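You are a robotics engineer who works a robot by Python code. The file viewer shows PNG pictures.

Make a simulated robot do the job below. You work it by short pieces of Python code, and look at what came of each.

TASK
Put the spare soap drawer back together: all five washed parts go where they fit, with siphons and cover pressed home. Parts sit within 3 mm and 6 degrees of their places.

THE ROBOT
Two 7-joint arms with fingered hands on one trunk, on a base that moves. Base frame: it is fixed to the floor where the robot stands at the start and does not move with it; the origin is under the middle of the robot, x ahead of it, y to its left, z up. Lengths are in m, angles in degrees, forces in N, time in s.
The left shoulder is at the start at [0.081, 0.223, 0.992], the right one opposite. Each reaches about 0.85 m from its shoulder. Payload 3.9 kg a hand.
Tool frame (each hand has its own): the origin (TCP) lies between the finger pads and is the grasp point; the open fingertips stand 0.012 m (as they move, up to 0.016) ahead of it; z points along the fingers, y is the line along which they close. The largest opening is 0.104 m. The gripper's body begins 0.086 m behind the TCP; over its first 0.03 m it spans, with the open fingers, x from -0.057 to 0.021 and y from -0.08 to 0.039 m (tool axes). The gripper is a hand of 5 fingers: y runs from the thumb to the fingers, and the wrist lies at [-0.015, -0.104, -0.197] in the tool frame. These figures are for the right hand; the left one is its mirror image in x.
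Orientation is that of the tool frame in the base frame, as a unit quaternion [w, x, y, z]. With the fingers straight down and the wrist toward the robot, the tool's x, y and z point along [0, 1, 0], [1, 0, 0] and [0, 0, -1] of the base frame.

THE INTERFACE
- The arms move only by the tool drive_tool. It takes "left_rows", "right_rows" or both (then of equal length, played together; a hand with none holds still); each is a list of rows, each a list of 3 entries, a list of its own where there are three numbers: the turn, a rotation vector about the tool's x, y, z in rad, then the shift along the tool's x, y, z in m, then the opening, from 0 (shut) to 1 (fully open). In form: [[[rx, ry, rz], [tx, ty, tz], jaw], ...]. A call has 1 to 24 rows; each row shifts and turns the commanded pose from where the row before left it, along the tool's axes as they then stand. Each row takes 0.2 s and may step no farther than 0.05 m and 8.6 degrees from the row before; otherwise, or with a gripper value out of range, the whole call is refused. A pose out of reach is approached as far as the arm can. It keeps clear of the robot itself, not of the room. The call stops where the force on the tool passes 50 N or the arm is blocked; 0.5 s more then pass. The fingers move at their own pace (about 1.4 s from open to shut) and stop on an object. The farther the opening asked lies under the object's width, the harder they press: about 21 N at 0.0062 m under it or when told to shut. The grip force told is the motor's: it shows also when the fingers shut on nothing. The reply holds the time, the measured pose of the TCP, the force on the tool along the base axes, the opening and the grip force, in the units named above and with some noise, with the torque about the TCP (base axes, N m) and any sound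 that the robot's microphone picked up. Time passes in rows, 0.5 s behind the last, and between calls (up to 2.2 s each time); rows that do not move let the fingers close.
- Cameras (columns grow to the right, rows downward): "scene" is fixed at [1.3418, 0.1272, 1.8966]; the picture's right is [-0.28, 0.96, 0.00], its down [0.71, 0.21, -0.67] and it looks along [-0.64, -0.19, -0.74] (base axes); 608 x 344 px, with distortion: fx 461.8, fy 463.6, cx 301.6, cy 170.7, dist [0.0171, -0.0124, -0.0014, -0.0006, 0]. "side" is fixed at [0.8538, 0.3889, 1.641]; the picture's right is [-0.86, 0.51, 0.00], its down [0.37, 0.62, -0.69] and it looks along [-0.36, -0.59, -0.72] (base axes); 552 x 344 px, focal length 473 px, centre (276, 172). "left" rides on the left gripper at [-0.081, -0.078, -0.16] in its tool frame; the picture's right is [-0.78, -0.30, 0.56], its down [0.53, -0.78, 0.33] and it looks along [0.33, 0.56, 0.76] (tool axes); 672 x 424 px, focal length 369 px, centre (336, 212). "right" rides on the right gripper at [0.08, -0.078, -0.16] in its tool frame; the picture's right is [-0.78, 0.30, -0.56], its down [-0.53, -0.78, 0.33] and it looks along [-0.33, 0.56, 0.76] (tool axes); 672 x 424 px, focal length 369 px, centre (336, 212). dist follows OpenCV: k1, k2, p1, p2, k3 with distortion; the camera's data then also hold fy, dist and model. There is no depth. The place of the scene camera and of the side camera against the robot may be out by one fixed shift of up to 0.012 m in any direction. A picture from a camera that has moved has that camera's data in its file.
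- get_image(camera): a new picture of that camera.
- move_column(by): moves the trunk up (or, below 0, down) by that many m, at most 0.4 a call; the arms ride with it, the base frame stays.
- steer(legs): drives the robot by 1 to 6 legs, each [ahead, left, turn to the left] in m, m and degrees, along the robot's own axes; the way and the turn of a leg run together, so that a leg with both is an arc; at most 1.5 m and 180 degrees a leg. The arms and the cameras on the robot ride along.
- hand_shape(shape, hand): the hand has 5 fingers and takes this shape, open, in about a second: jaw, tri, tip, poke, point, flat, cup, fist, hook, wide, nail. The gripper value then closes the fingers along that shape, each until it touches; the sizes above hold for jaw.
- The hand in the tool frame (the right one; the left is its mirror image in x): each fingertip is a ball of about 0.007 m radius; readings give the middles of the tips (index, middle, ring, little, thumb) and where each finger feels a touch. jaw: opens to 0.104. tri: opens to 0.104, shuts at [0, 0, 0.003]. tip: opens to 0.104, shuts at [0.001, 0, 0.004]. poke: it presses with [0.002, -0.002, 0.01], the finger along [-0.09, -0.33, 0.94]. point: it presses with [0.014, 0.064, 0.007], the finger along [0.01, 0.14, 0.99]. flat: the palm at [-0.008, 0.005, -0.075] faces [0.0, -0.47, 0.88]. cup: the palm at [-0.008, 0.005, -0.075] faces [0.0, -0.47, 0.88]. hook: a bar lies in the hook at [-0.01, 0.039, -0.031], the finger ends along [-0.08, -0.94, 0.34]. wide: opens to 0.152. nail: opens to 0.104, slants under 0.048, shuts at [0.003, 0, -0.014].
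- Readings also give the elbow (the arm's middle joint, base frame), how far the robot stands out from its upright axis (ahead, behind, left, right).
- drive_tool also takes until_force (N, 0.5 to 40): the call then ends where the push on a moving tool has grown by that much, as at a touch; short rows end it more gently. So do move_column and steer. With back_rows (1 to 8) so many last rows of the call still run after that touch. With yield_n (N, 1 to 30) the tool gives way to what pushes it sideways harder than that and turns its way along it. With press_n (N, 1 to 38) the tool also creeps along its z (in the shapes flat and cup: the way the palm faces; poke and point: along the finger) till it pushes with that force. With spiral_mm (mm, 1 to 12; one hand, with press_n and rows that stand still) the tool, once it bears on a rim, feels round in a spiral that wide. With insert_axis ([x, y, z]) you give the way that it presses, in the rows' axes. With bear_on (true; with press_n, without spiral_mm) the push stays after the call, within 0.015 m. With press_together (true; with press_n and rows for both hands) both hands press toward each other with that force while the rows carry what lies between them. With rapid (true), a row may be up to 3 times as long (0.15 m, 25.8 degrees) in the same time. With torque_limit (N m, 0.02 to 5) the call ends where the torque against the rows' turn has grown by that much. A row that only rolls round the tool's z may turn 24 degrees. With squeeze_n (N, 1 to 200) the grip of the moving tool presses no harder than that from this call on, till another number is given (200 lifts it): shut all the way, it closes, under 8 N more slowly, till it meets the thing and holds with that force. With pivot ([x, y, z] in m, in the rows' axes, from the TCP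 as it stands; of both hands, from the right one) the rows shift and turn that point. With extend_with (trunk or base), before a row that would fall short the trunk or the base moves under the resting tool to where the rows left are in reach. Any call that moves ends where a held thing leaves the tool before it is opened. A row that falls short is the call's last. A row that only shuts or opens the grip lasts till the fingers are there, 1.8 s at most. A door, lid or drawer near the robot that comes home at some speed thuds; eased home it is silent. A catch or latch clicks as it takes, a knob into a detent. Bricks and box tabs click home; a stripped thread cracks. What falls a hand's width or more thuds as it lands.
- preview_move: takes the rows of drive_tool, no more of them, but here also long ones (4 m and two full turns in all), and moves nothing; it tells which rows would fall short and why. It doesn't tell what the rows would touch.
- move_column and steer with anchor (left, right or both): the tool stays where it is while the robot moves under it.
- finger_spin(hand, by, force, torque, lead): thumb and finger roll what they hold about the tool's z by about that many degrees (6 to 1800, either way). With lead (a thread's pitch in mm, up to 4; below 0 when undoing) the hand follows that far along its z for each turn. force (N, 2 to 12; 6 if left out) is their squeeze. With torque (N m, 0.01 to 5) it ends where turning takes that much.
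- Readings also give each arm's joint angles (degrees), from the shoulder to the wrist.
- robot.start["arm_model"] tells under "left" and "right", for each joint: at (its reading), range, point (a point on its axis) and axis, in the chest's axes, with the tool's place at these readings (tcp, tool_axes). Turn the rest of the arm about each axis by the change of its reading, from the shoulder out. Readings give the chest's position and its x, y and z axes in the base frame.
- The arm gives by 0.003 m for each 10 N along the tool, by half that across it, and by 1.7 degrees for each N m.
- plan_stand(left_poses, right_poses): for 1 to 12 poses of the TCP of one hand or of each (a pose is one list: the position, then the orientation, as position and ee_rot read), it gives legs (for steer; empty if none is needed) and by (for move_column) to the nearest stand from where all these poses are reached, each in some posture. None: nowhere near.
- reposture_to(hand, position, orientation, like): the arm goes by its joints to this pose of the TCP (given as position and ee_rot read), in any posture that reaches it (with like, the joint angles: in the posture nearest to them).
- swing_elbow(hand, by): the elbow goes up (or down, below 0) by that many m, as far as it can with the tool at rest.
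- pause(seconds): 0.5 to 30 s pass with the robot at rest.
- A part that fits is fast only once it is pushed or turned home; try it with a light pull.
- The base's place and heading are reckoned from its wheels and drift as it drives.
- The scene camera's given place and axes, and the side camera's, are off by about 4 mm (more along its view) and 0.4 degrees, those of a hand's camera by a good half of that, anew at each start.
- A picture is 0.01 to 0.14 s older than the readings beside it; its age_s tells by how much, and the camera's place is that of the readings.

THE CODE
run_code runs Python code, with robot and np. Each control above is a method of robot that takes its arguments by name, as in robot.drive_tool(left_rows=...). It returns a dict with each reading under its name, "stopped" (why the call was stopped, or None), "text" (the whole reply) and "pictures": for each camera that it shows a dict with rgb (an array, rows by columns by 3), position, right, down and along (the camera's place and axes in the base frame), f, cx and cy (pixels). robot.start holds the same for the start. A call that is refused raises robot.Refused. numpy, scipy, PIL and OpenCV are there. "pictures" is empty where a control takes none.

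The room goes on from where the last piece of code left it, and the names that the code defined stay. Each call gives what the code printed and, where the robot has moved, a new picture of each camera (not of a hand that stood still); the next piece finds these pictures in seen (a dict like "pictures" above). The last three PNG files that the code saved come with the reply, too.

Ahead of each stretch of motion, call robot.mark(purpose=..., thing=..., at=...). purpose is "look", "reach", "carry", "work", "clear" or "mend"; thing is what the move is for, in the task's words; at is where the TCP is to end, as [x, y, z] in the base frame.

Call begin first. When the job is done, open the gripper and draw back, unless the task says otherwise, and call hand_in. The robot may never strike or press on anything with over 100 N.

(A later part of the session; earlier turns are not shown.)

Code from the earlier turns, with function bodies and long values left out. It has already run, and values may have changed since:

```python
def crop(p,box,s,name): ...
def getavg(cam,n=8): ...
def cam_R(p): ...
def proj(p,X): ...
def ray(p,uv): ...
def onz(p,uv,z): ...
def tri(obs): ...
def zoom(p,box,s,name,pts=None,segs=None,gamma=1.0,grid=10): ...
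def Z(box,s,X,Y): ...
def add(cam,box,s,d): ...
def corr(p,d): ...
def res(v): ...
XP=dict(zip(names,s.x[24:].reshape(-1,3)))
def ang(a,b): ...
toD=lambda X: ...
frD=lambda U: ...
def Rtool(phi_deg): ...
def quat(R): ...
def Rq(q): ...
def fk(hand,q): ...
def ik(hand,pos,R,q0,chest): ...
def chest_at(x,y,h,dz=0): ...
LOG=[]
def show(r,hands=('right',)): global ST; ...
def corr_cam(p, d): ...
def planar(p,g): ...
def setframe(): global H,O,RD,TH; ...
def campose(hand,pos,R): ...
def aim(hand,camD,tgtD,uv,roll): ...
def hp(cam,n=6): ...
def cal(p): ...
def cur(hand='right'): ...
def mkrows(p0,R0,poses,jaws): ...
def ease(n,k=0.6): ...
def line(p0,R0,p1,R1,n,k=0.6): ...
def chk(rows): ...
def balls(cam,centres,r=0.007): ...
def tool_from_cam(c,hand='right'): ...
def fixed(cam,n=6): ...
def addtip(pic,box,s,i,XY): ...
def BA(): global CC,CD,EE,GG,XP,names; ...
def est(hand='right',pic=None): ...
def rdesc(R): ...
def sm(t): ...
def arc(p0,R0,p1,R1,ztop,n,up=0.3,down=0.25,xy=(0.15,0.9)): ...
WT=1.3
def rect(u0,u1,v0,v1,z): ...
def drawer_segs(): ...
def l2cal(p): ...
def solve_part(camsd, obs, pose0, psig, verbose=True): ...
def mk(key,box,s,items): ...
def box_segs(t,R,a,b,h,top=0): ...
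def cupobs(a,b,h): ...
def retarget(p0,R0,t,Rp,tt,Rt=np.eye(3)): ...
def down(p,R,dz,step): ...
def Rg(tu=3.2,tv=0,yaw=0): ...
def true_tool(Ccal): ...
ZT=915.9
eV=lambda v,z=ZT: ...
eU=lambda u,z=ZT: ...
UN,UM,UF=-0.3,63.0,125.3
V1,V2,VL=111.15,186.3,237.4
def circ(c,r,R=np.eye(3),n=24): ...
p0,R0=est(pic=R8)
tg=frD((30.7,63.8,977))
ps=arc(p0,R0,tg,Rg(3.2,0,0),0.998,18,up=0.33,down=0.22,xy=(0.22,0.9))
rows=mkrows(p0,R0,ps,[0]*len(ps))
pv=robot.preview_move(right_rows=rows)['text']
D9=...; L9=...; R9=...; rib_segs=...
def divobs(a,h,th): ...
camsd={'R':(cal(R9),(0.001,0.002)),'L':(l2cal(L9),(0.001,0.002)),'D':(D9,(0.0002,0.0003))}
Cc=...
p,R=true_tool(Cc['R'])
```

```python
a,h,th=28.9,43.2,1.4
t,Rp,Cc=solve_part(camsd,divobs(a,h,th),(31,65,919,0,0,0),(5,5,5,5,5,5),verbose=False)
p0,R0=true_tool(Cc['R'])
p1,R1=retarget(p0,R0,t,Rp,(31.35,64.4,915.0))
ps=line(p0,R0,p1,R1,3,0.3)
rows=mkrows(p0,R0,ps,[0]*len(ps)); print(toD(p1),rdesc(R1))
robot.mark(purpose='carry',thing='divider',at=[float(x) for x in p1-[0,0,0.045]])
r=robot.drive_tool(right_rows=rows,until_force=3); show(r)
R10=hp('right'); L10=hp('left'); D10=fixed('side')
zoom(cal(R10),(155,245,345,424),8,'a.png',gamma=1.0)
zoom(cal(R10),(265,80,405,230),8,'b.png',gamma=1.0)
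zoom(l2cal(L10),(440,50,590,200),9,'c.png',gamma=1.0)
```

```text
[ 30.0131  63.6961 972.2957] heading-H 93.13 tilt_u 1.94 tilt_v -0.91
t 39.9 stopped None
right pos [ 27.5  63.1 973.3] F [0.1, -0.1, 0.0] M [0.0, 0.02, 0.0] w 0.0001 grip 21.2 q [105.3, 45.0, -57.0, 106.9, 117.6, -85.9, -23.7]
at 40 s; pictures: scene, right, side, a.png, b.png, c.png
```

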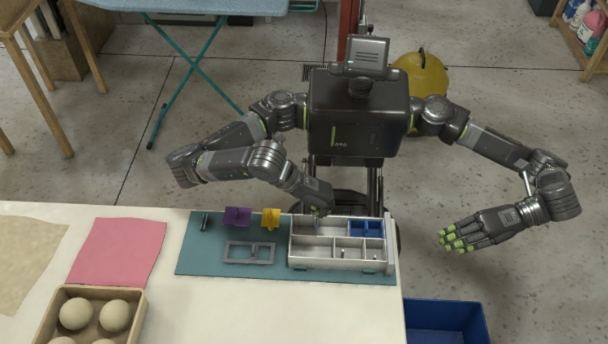

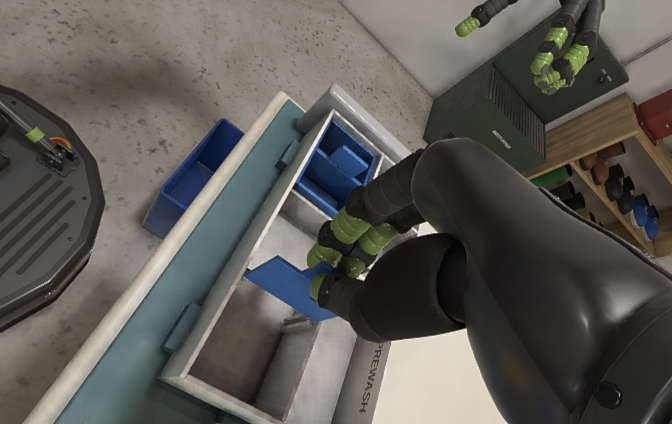

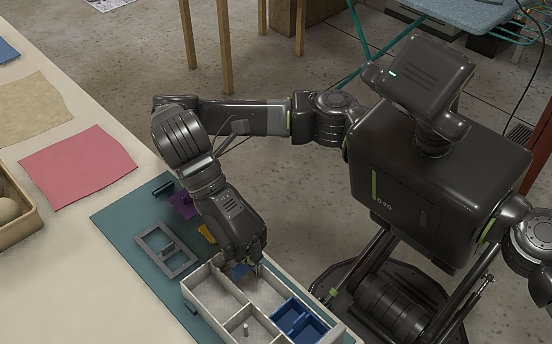

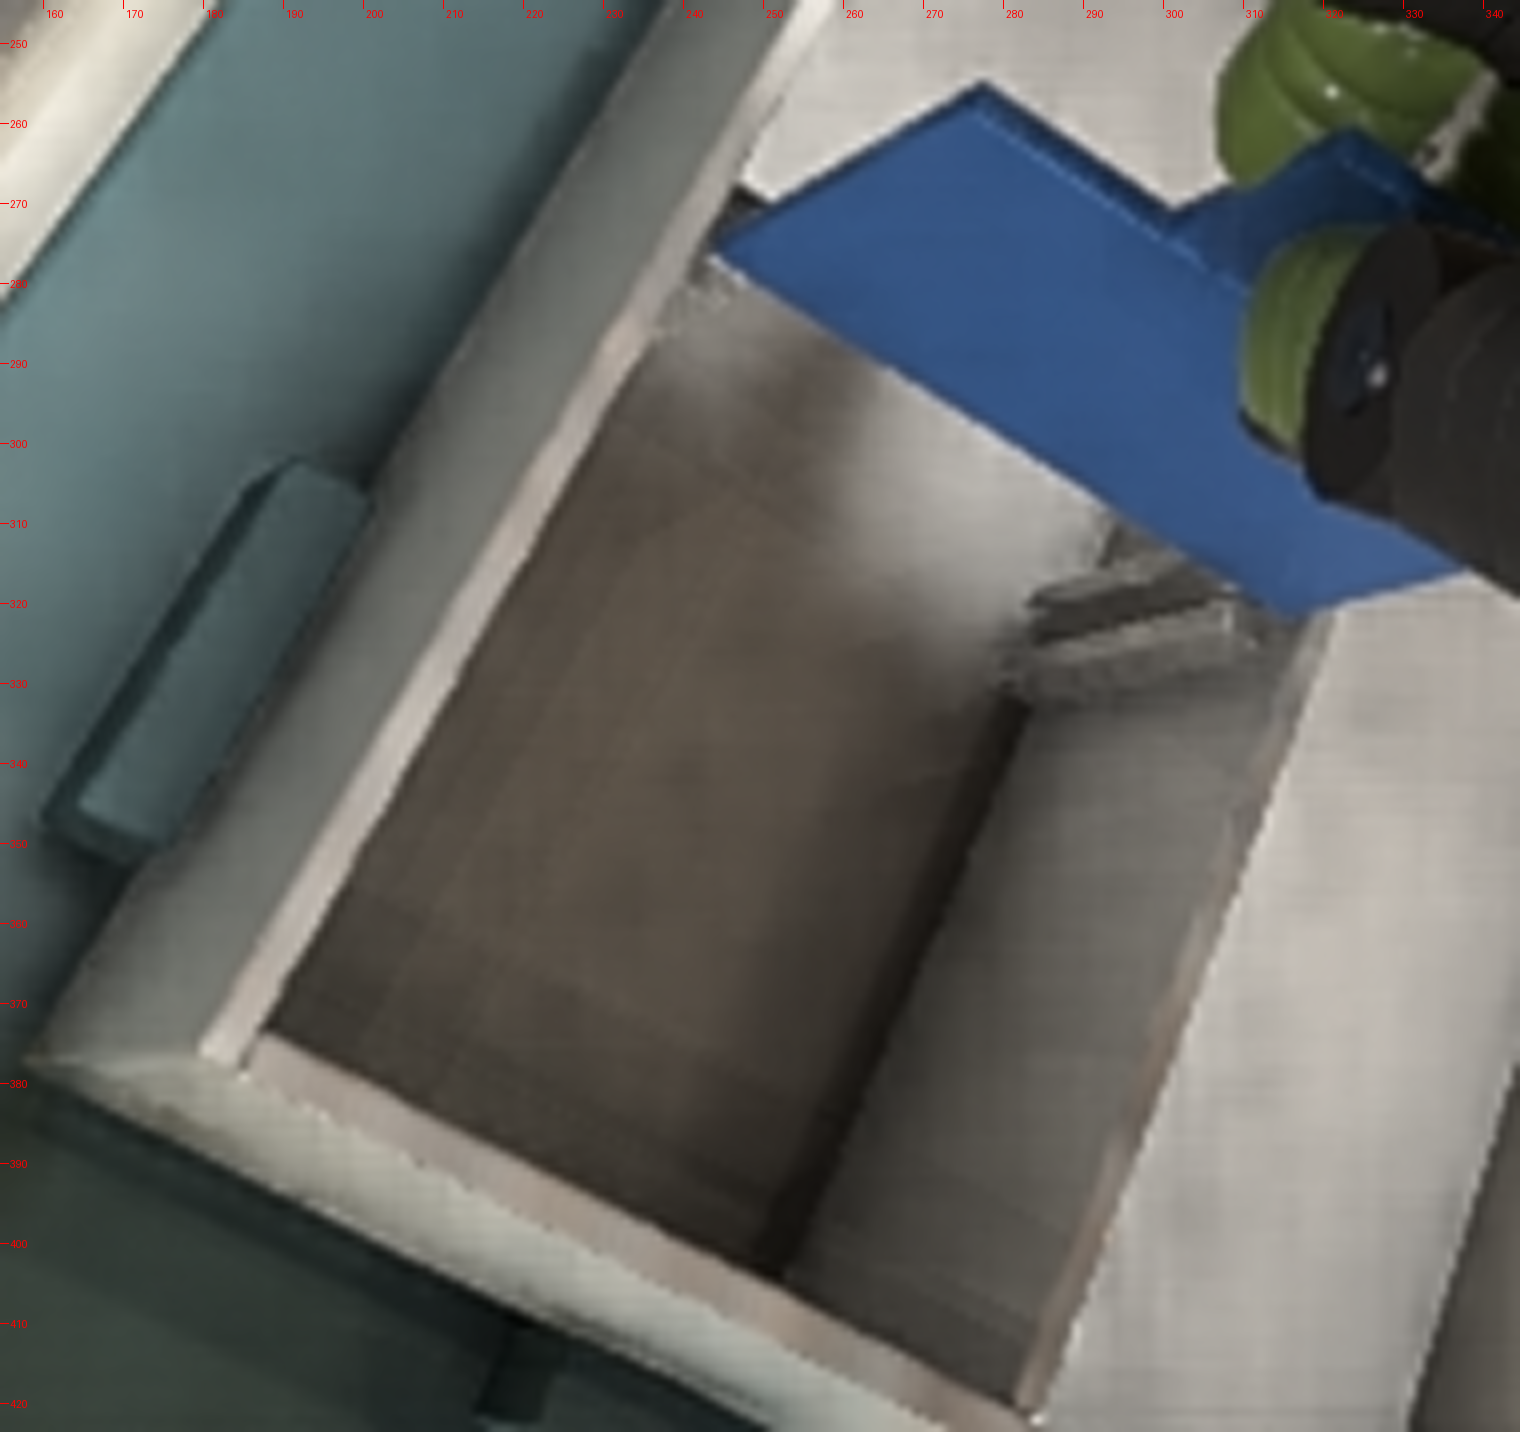

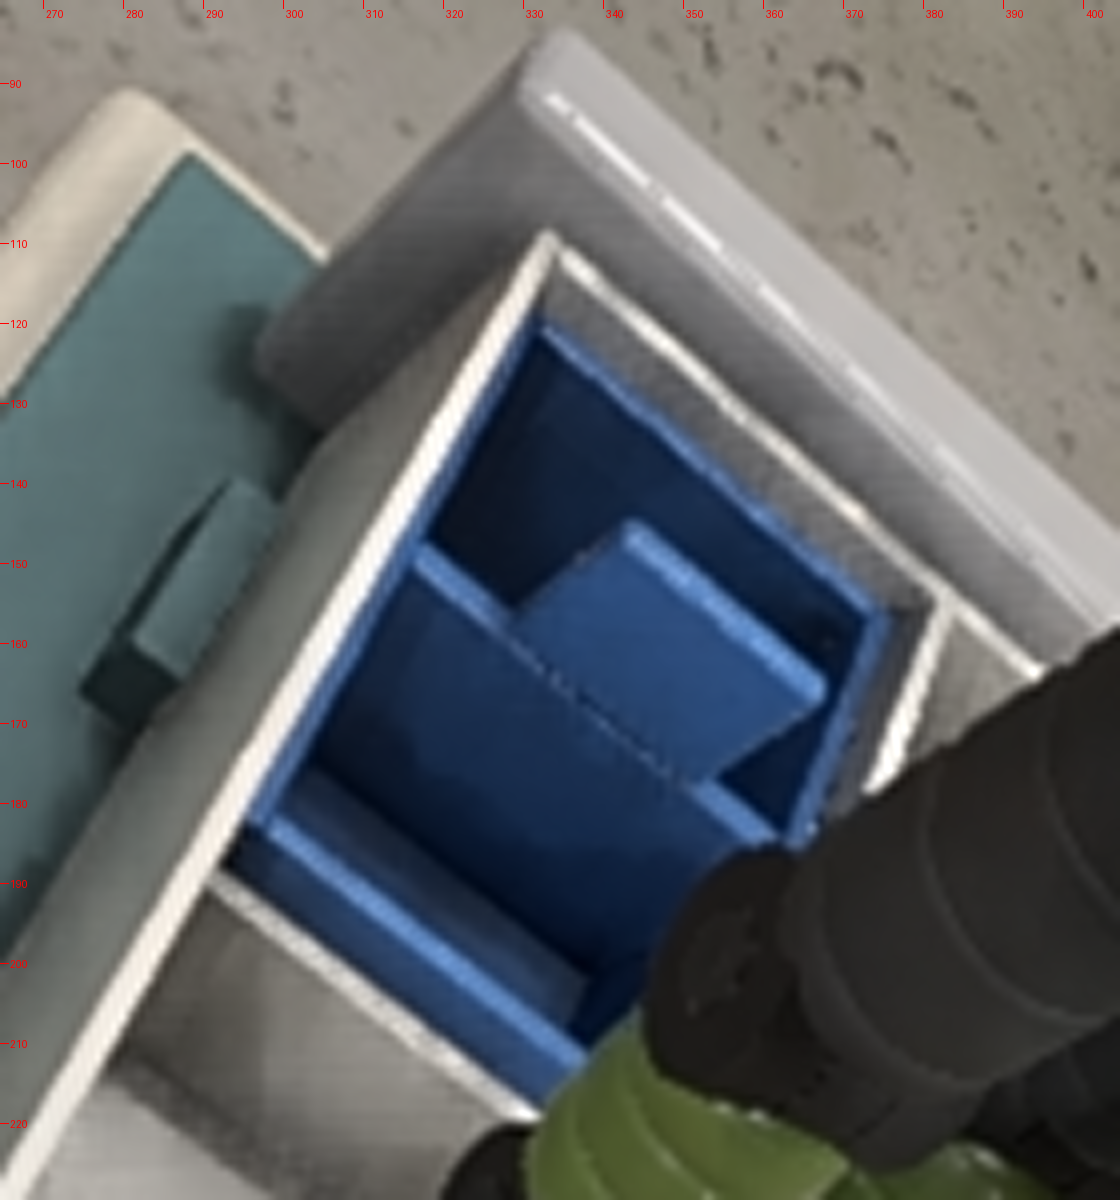

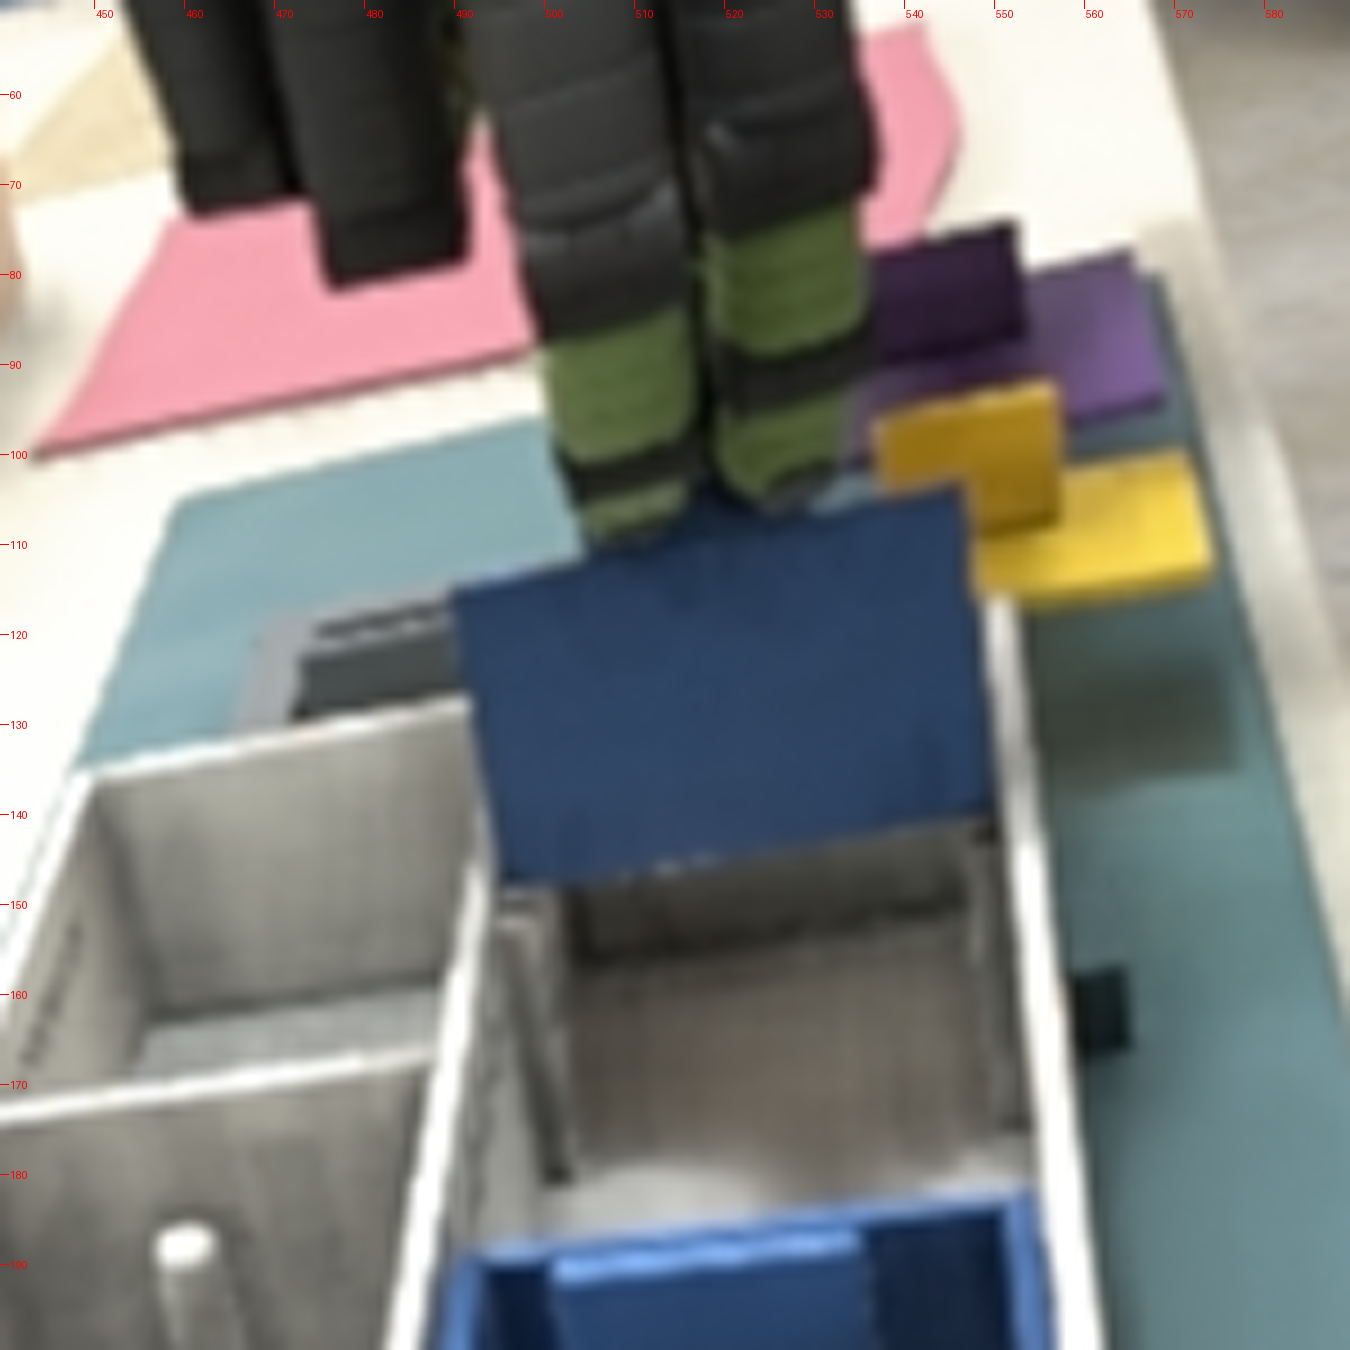

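```python
def divobs2(a,h,th):
    o=mk('R',(155,245),8,[('D',(UN+WT,WT,ZT),(262,1030)),('D',(UN-WT,-WT,ZT),(198,1052)),('D',eU(UN+WT),(612,400)),('D',eU(UN-WT),(572,400)),('D',(UM-WT,WT,ZT),(1012,1412)),('D',eU(UM+WT),(1048,1400)),('D',eU(UM+WT),(1328,650)),
       ('D',(58.6,61,912.2),(1250,622),0.8),
       ('P',(-a,-th,0),(711,253)),('P',(a,-th,0),(1292,619)),('P',(-a,-th,h),(975,110)),('P',((a,-th,0),(a,-th,h)),(1465,572)),('P',(-a,th,h),(984,79))])
    o+=mk('R',(265,80),8,[('D',(UN,VL,ZT),(549,243)),('D',(UM,VL,ZT),(948,600))])
    o+=mk('L',(440,50),9,[('P',(a,0,h),(450,594)),('P',(-a,0,h),(968,484)),('P',(a,th,0),(499,889)),('P',(-a,th,0),(1000,812)),('D',(UF,0,ZT),(85,777)),('D',(UM,V1,ZT),(450,1052)),('D',(94.1,133.1,905),(184,1245)),('D',(UN,0,ZT),(1000,600)),('D',eU(UN),(1082,1300))])
    return o
camsd={'R':(cal(R10),(0.001,0.002)),'L':(l2cal(L10),(0.001,0.002))}
t,Rp,Cc=solve_part(camsd,divobs2(a,h,th),(31.35,64.4,915,0,0,0),(2,2,2,1,1,1))
p,R=true_tool(Cc['R']); print(toD(p),rdesc(R))
zoom(Cc['R'],(225,250,335,345),12,'a.png',segs=drawer_segs()+rib_segs()+box_segs(t,Rp,a,th,h,top=h),gamma=1.0)
```

```text
part [ 31.5   63.54 914.5 ] rot(u,v,z) [-0.17 -0.19  0.3 ] sd [0.22 0.27 0.39] [0.45 0.31 0.34]
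  R [-0.4  0.2 -0.2] [ 0.02 -0.01 -0.01] [[-0.4, 0.0], [0.2, 0.1], [-0.1], [-0.1], [-0.2, -0.2], [-0.1], [-0.1], [0.2, 0.2], [0.1, 0.3], [-0.3, -0.3], [-0.7, 0.0], [-0.2], [0.3, -0.4], [-0.0, 0.0], [0.2, -0.0]]
  L [ 0.2 -0.2  0.8] [ 0.01 -0.03 -0.02] [[-0.0, -0.7], [-0.3, -0.3], [0.2, 0.5], [-0.3, 0.2], [0.2, -0.1], [0.2, -0.2], [0.5, 0.0], [0.1, 0.4], [-0.3]]
[ 30.1003  62.8455 971.7104] heading-H 93.29 tilt_u 1.89 tilt_v -0.86
at 40 s; pictures: a.png
```

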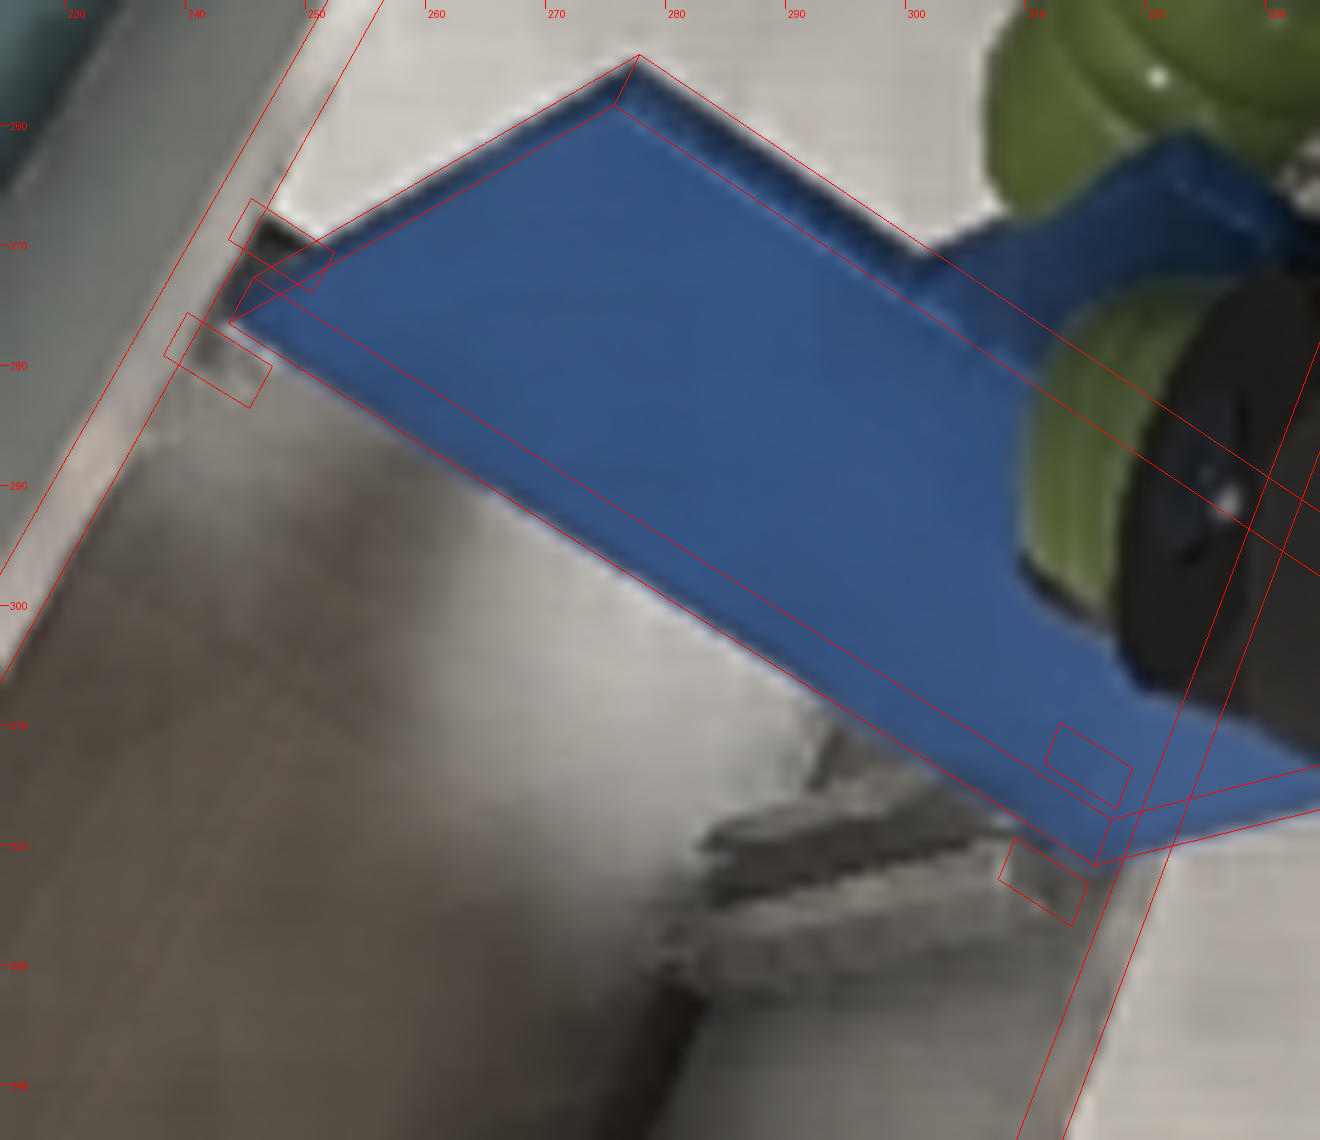

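```python
p0,R0=true_tool(Cc['R'])
p1,R1=retarget(p0,R0,t,Rp,(31.4,64.3,913.7))
ps=[(p1,R1)]+down(p1,R1,0.004,0.002)+down(p1-[0,0,0.004],R1,0.045,0.005)
rows=mkrows(p0,R0,ps,[0]*len(ps))
r=robot.drive_tool(right_rows=rows,until_force=4); show(r)
R11=hp('right'); p0,R0=est(pic=R11); print(toD(p0),rdesc(R0))
```

```text
t 42.9 stopped stopped in row 12 (right hand): the force on the tool changed by as much as was asked; the commanded pose now lies on the row's line, as far along as the tool got
right pos [ 28.2  63.9 929.5] F [0.0, 0.5, 1.1] M [0.01, 0.0, -0.02] w 0.0001 grip 21.0 q [99.2, 47.5, -57.7, 111.2, 114.0, -81.7, -25.1]
[ 29.1548  62.9813 928.5224] heading-H 92.86 tilt_u 2.42 tilt_v -0.76
at 43 s; pictures: scene, right, side
```

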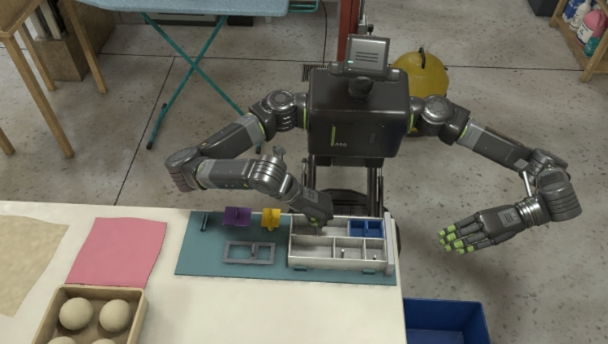

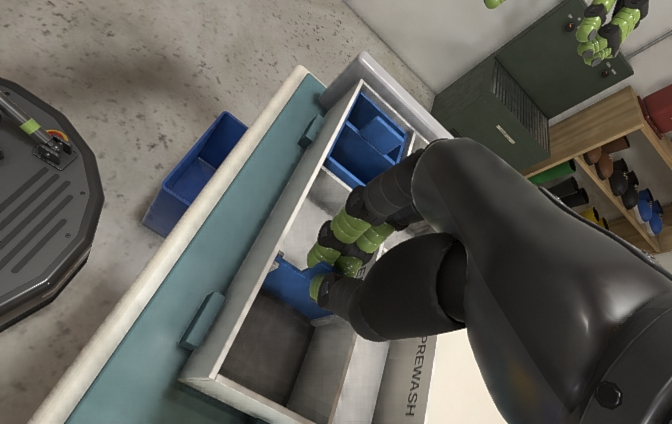

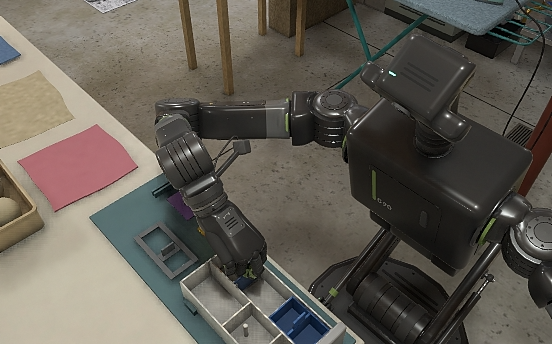

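```python
def release_and_go(p0,R0,thing,nextthing,tg,Rt,at,ztop,n,lift=0.026,jaw=0.25):
    robot.mark(purpose='clear',thing=thing,at=[float(x) for x in p0+[0,0,lift]])
    up=line(p0,R0,p0+np.array([0,0,lift]),R0,2,0.0)
    r=robot.drive_tool(right_rows=[[[0,0,0],[0,0,0],jaw]]+mkrows(p0,R0,up,[jaw]*2)); show(r)
    if r['stopped']: return
    p0,R0=up[-1]
    ps=arc(p0,R0,tg,Rt,ztop,n,up=0.25,down=0.35,xy=(0.0,0.92))
    rows=mkrows(p0,R0,ps,[jaw]*len(ps)); print(chk(rows))
    pv=robot.preview_move(right_rows=rows)['text']; print(pv[:60])
    if pv.startswith('every row'):
        robot.mark(purpose='reach',thing=nextthing,at=[float(x) for x in at])
        r=robot.drive_tool(right_rows=rows); show(r)
release_and_go(p0,R0,'divider','purple siphon',frD((2.3,-148,943)),Rg(2.6,0,1.0),frD((2.3,-148,918.3)),0.963,10)
R12=hp('right'); L12=hp('left')
zoom(cal(R12),(230,130,400,370),6,'a.png',pts=np.array(list(XP.values())),gamma=0.7)
zoom(cal(R12),(290,0,500,190),7,'b.png',pts=np.array(list(XP.values())),gamma=1.0)
zoom(l2cal(L12),(440,50,590,200),9,'c.png',segs=rib_segs(),gamma=1.0)
```

```text
t 45.1 stopped None
right pos [ 28.2  63.8 955. ] F [-0.1, -0.7, 0.2] M [-0.01, -0.03, -0.04] w 0.0281 grip 0.0 q [102.1, 46.0, -56.4, 109.1, 115.8, -84.3, -23.7]
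(np.float64(0.0317), np.float64(0.3))
every row is in reach
right fingertips at the last pose, as 
t 47.9 stopped None
right pos [   2.2 -148.4  944.1] F [0.6, 0.3, 0.4] M [0.01, 0.01, 0.02] w 0.0281 grip 0.0 q [91.8, 75.1, -47.1, 103.2, 128.6, -98.1, -50.6]
at 48 s; pictures: scene, right, side, a.png, b.png, c.png
```

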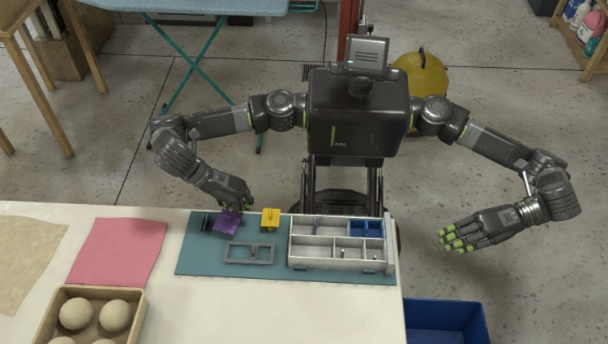

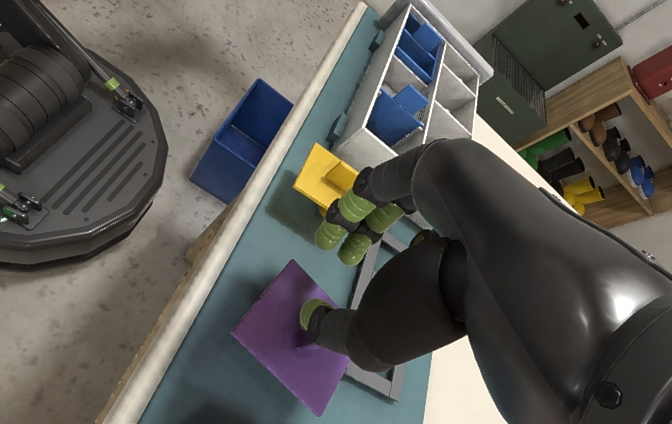

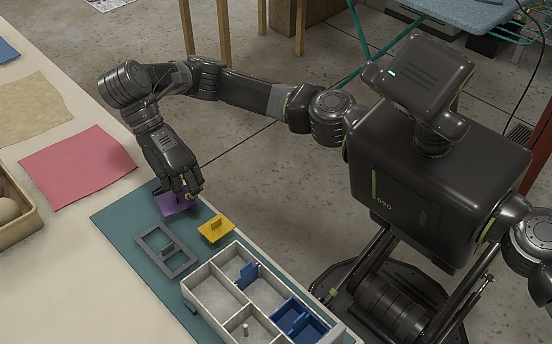

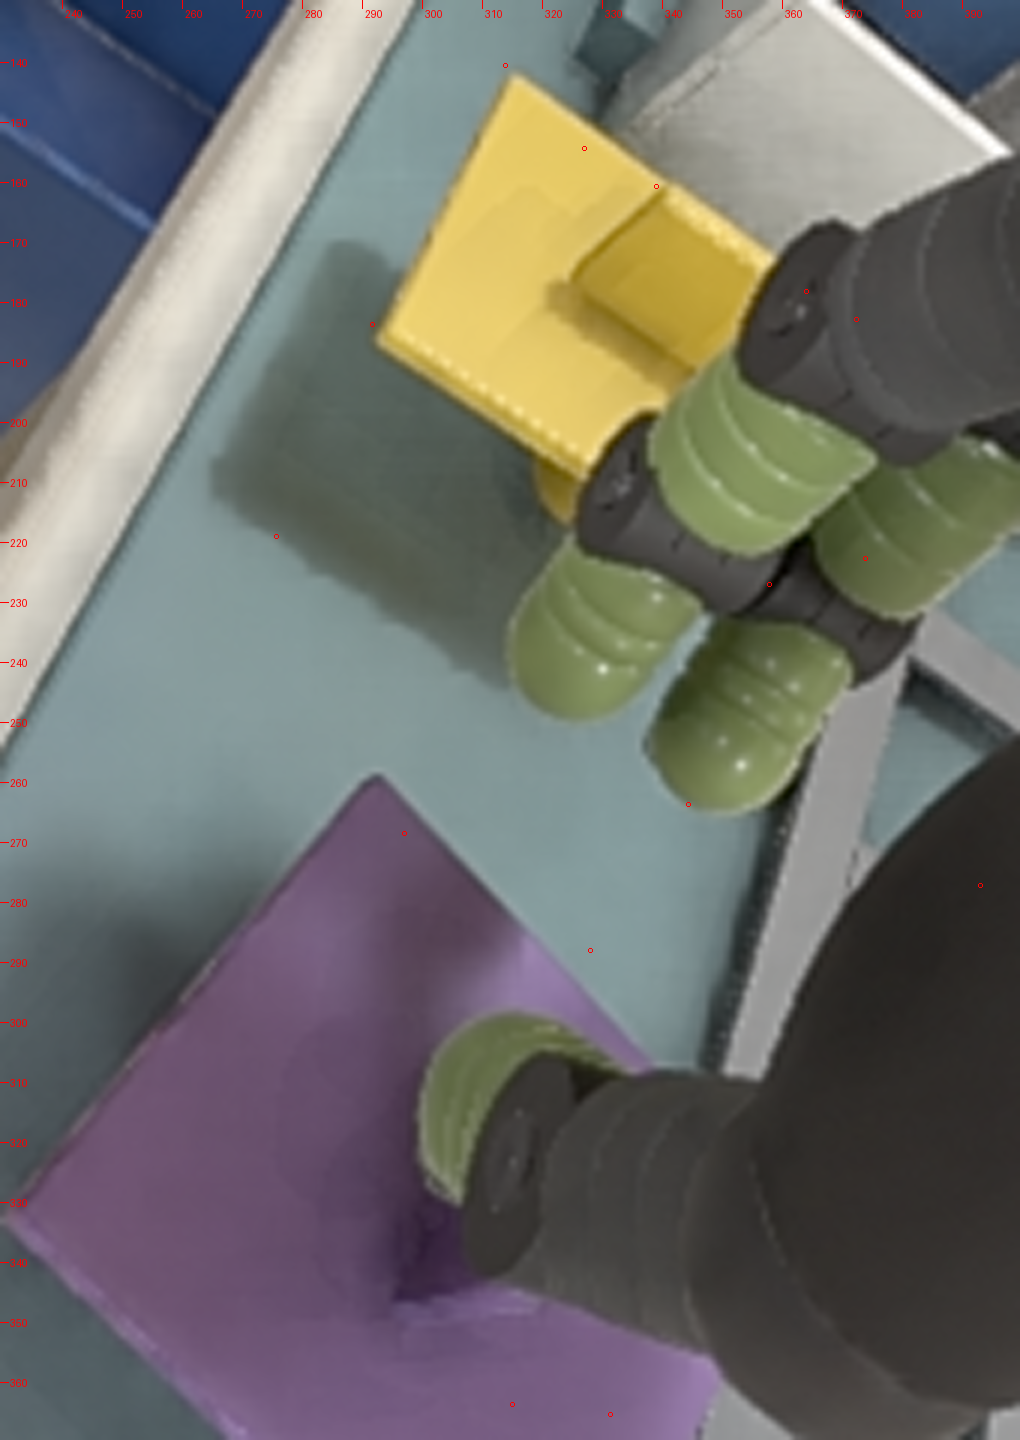

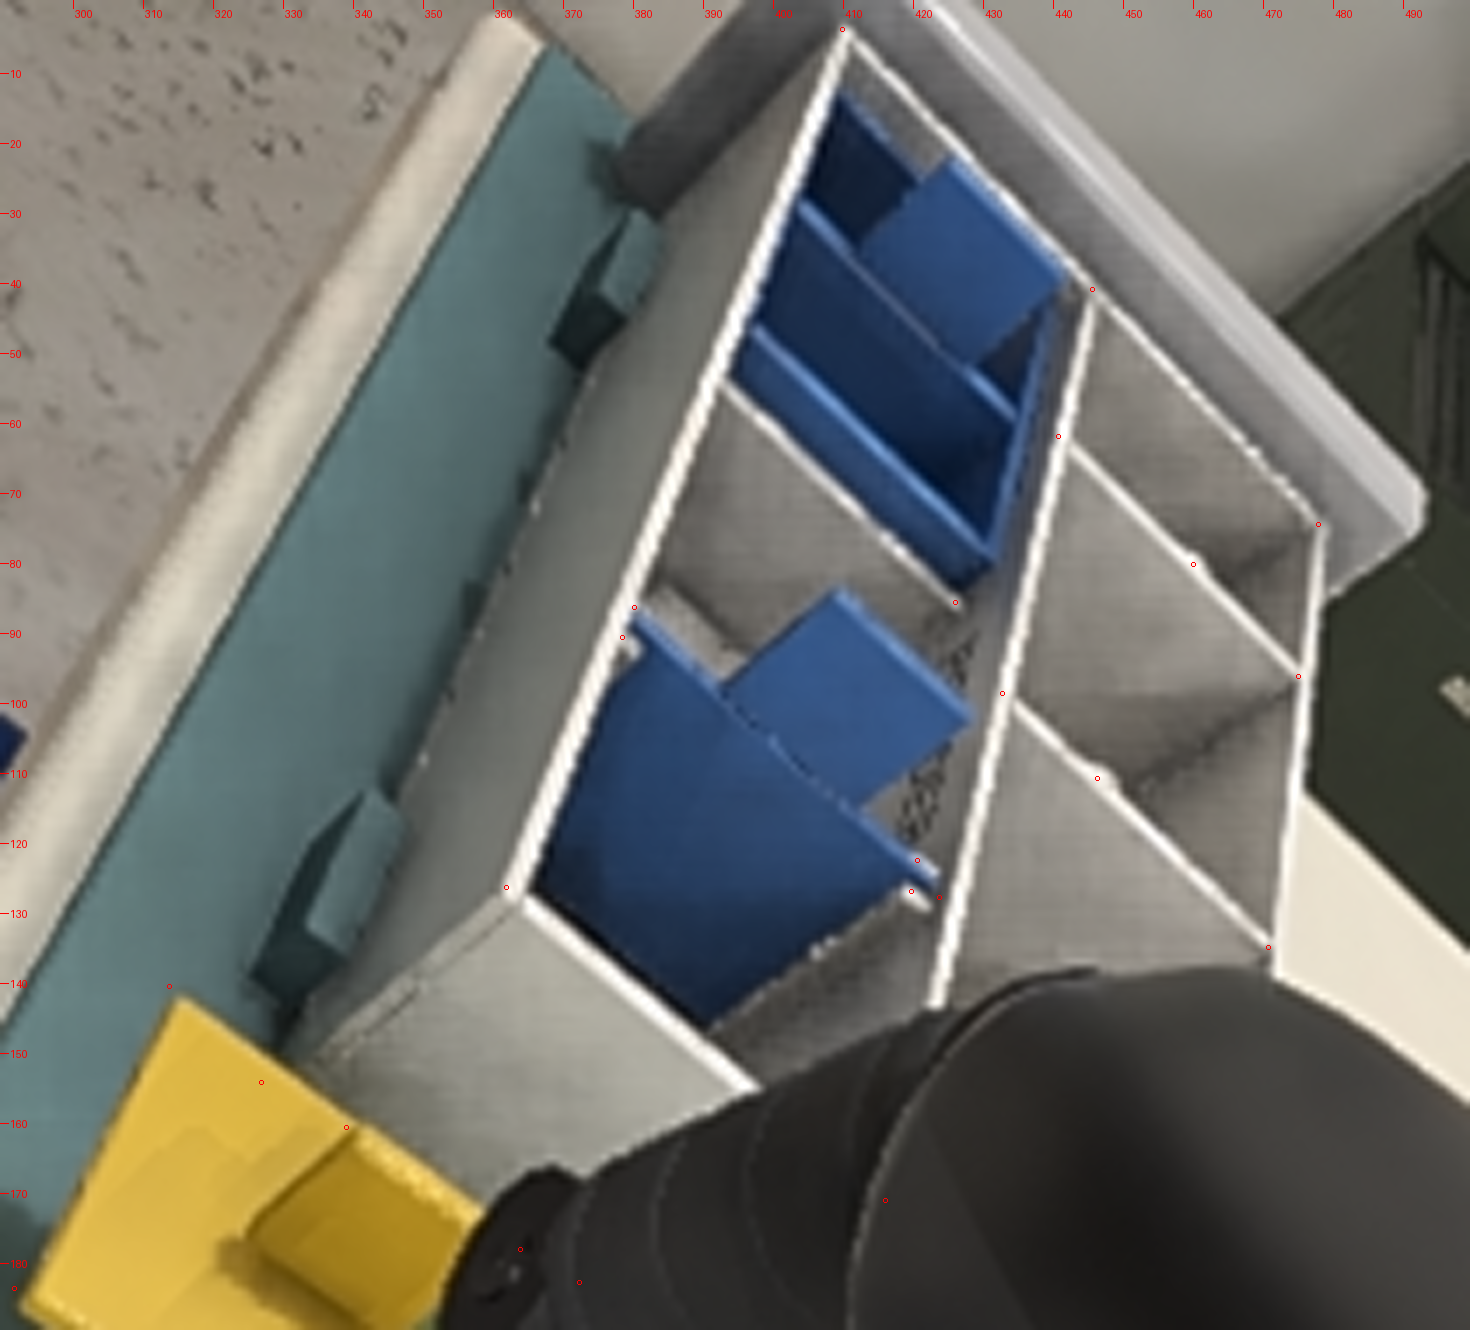

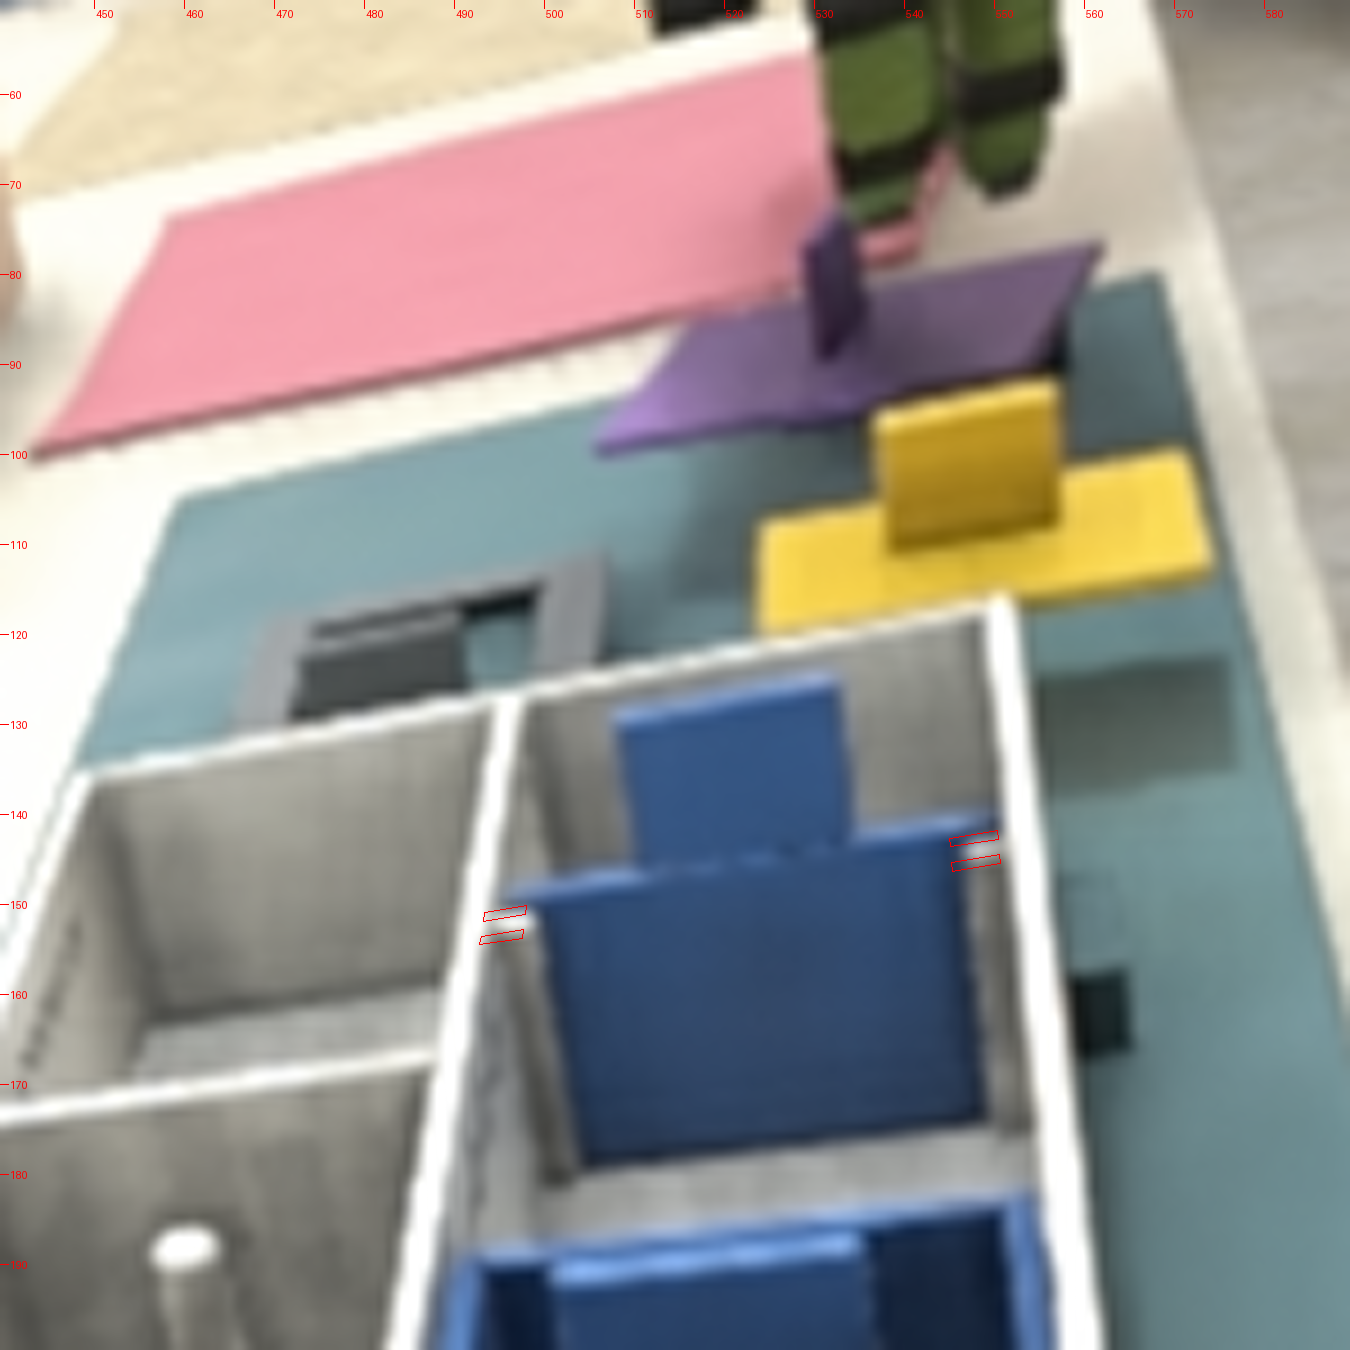

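```python
for L in LOG: print(L['time_s'],'tcp',toD(L['right_position']).round(),'elbow',toD(L['right_elbow']).round(),L['right_joint angles'],L['trunk travel left (down, up)'])
print(ST['text'][-900:])
S12=fixed('scene'); D12=fixed('side')
zoom(S12,(185,175,305,255),12,'a.png',gamma=0.7)
zoom(D12,(135,150,245,255),12,'b.png',gamma=0.7)
zoom(cal(R12),(215,235,415,424),7,'c.png',gamma=0.7)
```

```text
2.5 tcp [  35. -161. 1126.] elbow [-172. -333. 1086.] [133.1, 60.6, -57.7, 100.1, -89.8, 115.3, -141.6] [-0.125, 0.266]
10.2 tcp [ 100. -228. 1025.] elbow [-209. -361. 1033.] [118.9, 72.0, -63.6, 100.3, 84.0, -96.1, 26.3] [-0.125, 0.266]
13.6 tcp [ 100. -226.  953.] elbow [-239. -370. 1013.] [110.5, 78.4, -66.9, 108.7, 81.7, -85.4, 29.7] [-0.125, 0.266]
16.2 tcp [  98. -226.  921.] elbow [-255. -374. 1004.] [106.1, 81.5, -68.4, 111.4, 80.5, -79.7, 30.5] [-0.125, 0.266]
21.7 tcp [ 32. 192. 986.] elbow [ -21. -174. 1044.] [113.3, 25.0, -64.6, 99.7, 109.3, -80.3, -8.5] [-0.125, 0.266]
25.4 tcp [ 29. 192. 924.] elbow [ -27. -195.  997.] [104.7, 29.2, -66.6, 106.6, 104.8, -73.0, -10.4] [-0.123, 0.268]
27.4 tcp [ 31. 191. 946.] elbow [ -28. -192. 1011.] [106.7, 28.2, -65.0, 104.6, 106.7, -75.0, -10.2] [-0.123, 0.268]
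31.5 tcp [   9. -241.  948.] elbow [-238. -370.  986.] [92.6, 78.4, -47.4, 87.8, 128.4, -108.3, -63.9] [-0.123, 0.268]
34.0 tcp [   7. -239.  926.] elbow [-254. -374.  982.] [88.7, 81.0, -48.4, 90.4, 128.9, -104.5, -66.9] [-0.123, 0.268]
38.2 tcp [ 30.  66. 977.] elbow [ -76. -273. 1005.] [105.5, 45.1, -55.9, 107.0, 117.0, -85.3, -19.8] [-0.123, 0.268]
39.9 tcp [ 27.  63. 973.] elbow [ -77. -272. 1006.] [105.3, 45.0, -57.0, 106.9, 117.6, -85.9, -23.7] [-0.123, 0.268]
42.9 tcp [ 28.  64. 930.] elbow [ -85. -280.  983.] [99.2, 47.5, -57.7, 111.2, 114.0, -81.7, -25.1] [-0.124, 0.267]
45.1 tcp [ 28.  64. 955.] elbow [ -83. -276.  992.] [102.1, 46.0, -56.4, 109.1, 115.8, -84.3, -23.7] [-0.124, 0.267]
47.9 tcp [   2. -148.  944.] elbow [-223. -369.  983.] [91.8, 75.1, -47.1, 103.2, 128.6, -98.1, -50.6] [-0.124, 0.267]
t_joint angles: [85.1, 61.9, -40.9, 94.5, 130.9, -70.7, -23.1]
left_elbow: [0.337, 0.5358, 0.9504]
right_position: [0.6864, -0.2283, 0.9441]
right_ee_rot: [-0.002, -0.12, 0.993, 0.02]
right_ft_force: [0.6, 0.3, 0.4]
right_ft_torque: [0.01, 0.01, 0.02]
right_width: 0.0281
right_finger_force: 0.0
right_shape: tri
right_fingertips: [[0.0089, 0.02, 0.0048], [-0.008, 0.0205, 0.0035], [-0.0248, -0.0068, -0.0549], [-0.0359, -0.0092, -0.0617], [-0.0002, -0.0203, 0.0033]]
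right_joint angles: [91.8, 75.1, -47.1, 103.2, 128.6, -98.1, -50.6]
right_elbow: [0.5151, -0.4924, 0.9831]
right joints allow a turn about the tool's z of: [220.0, -120.0]
trunk travel left (down, up): [-0.124, 0.267]
robot x, y, heading: [0.2179, -0.0082, 13.3]
stands out: [0.583, 0.44, 0.58, 0.606]
chest position: [0.2619, 0.0001, 1.0006]
chest axes: [[0.9418, 0.2226, -0.252], [-0.23, 0.9732, 0.0002], [0.2453, 0.0578, 0.9677]]
at 48 s; pictures: a.png, b.png, c.png
```

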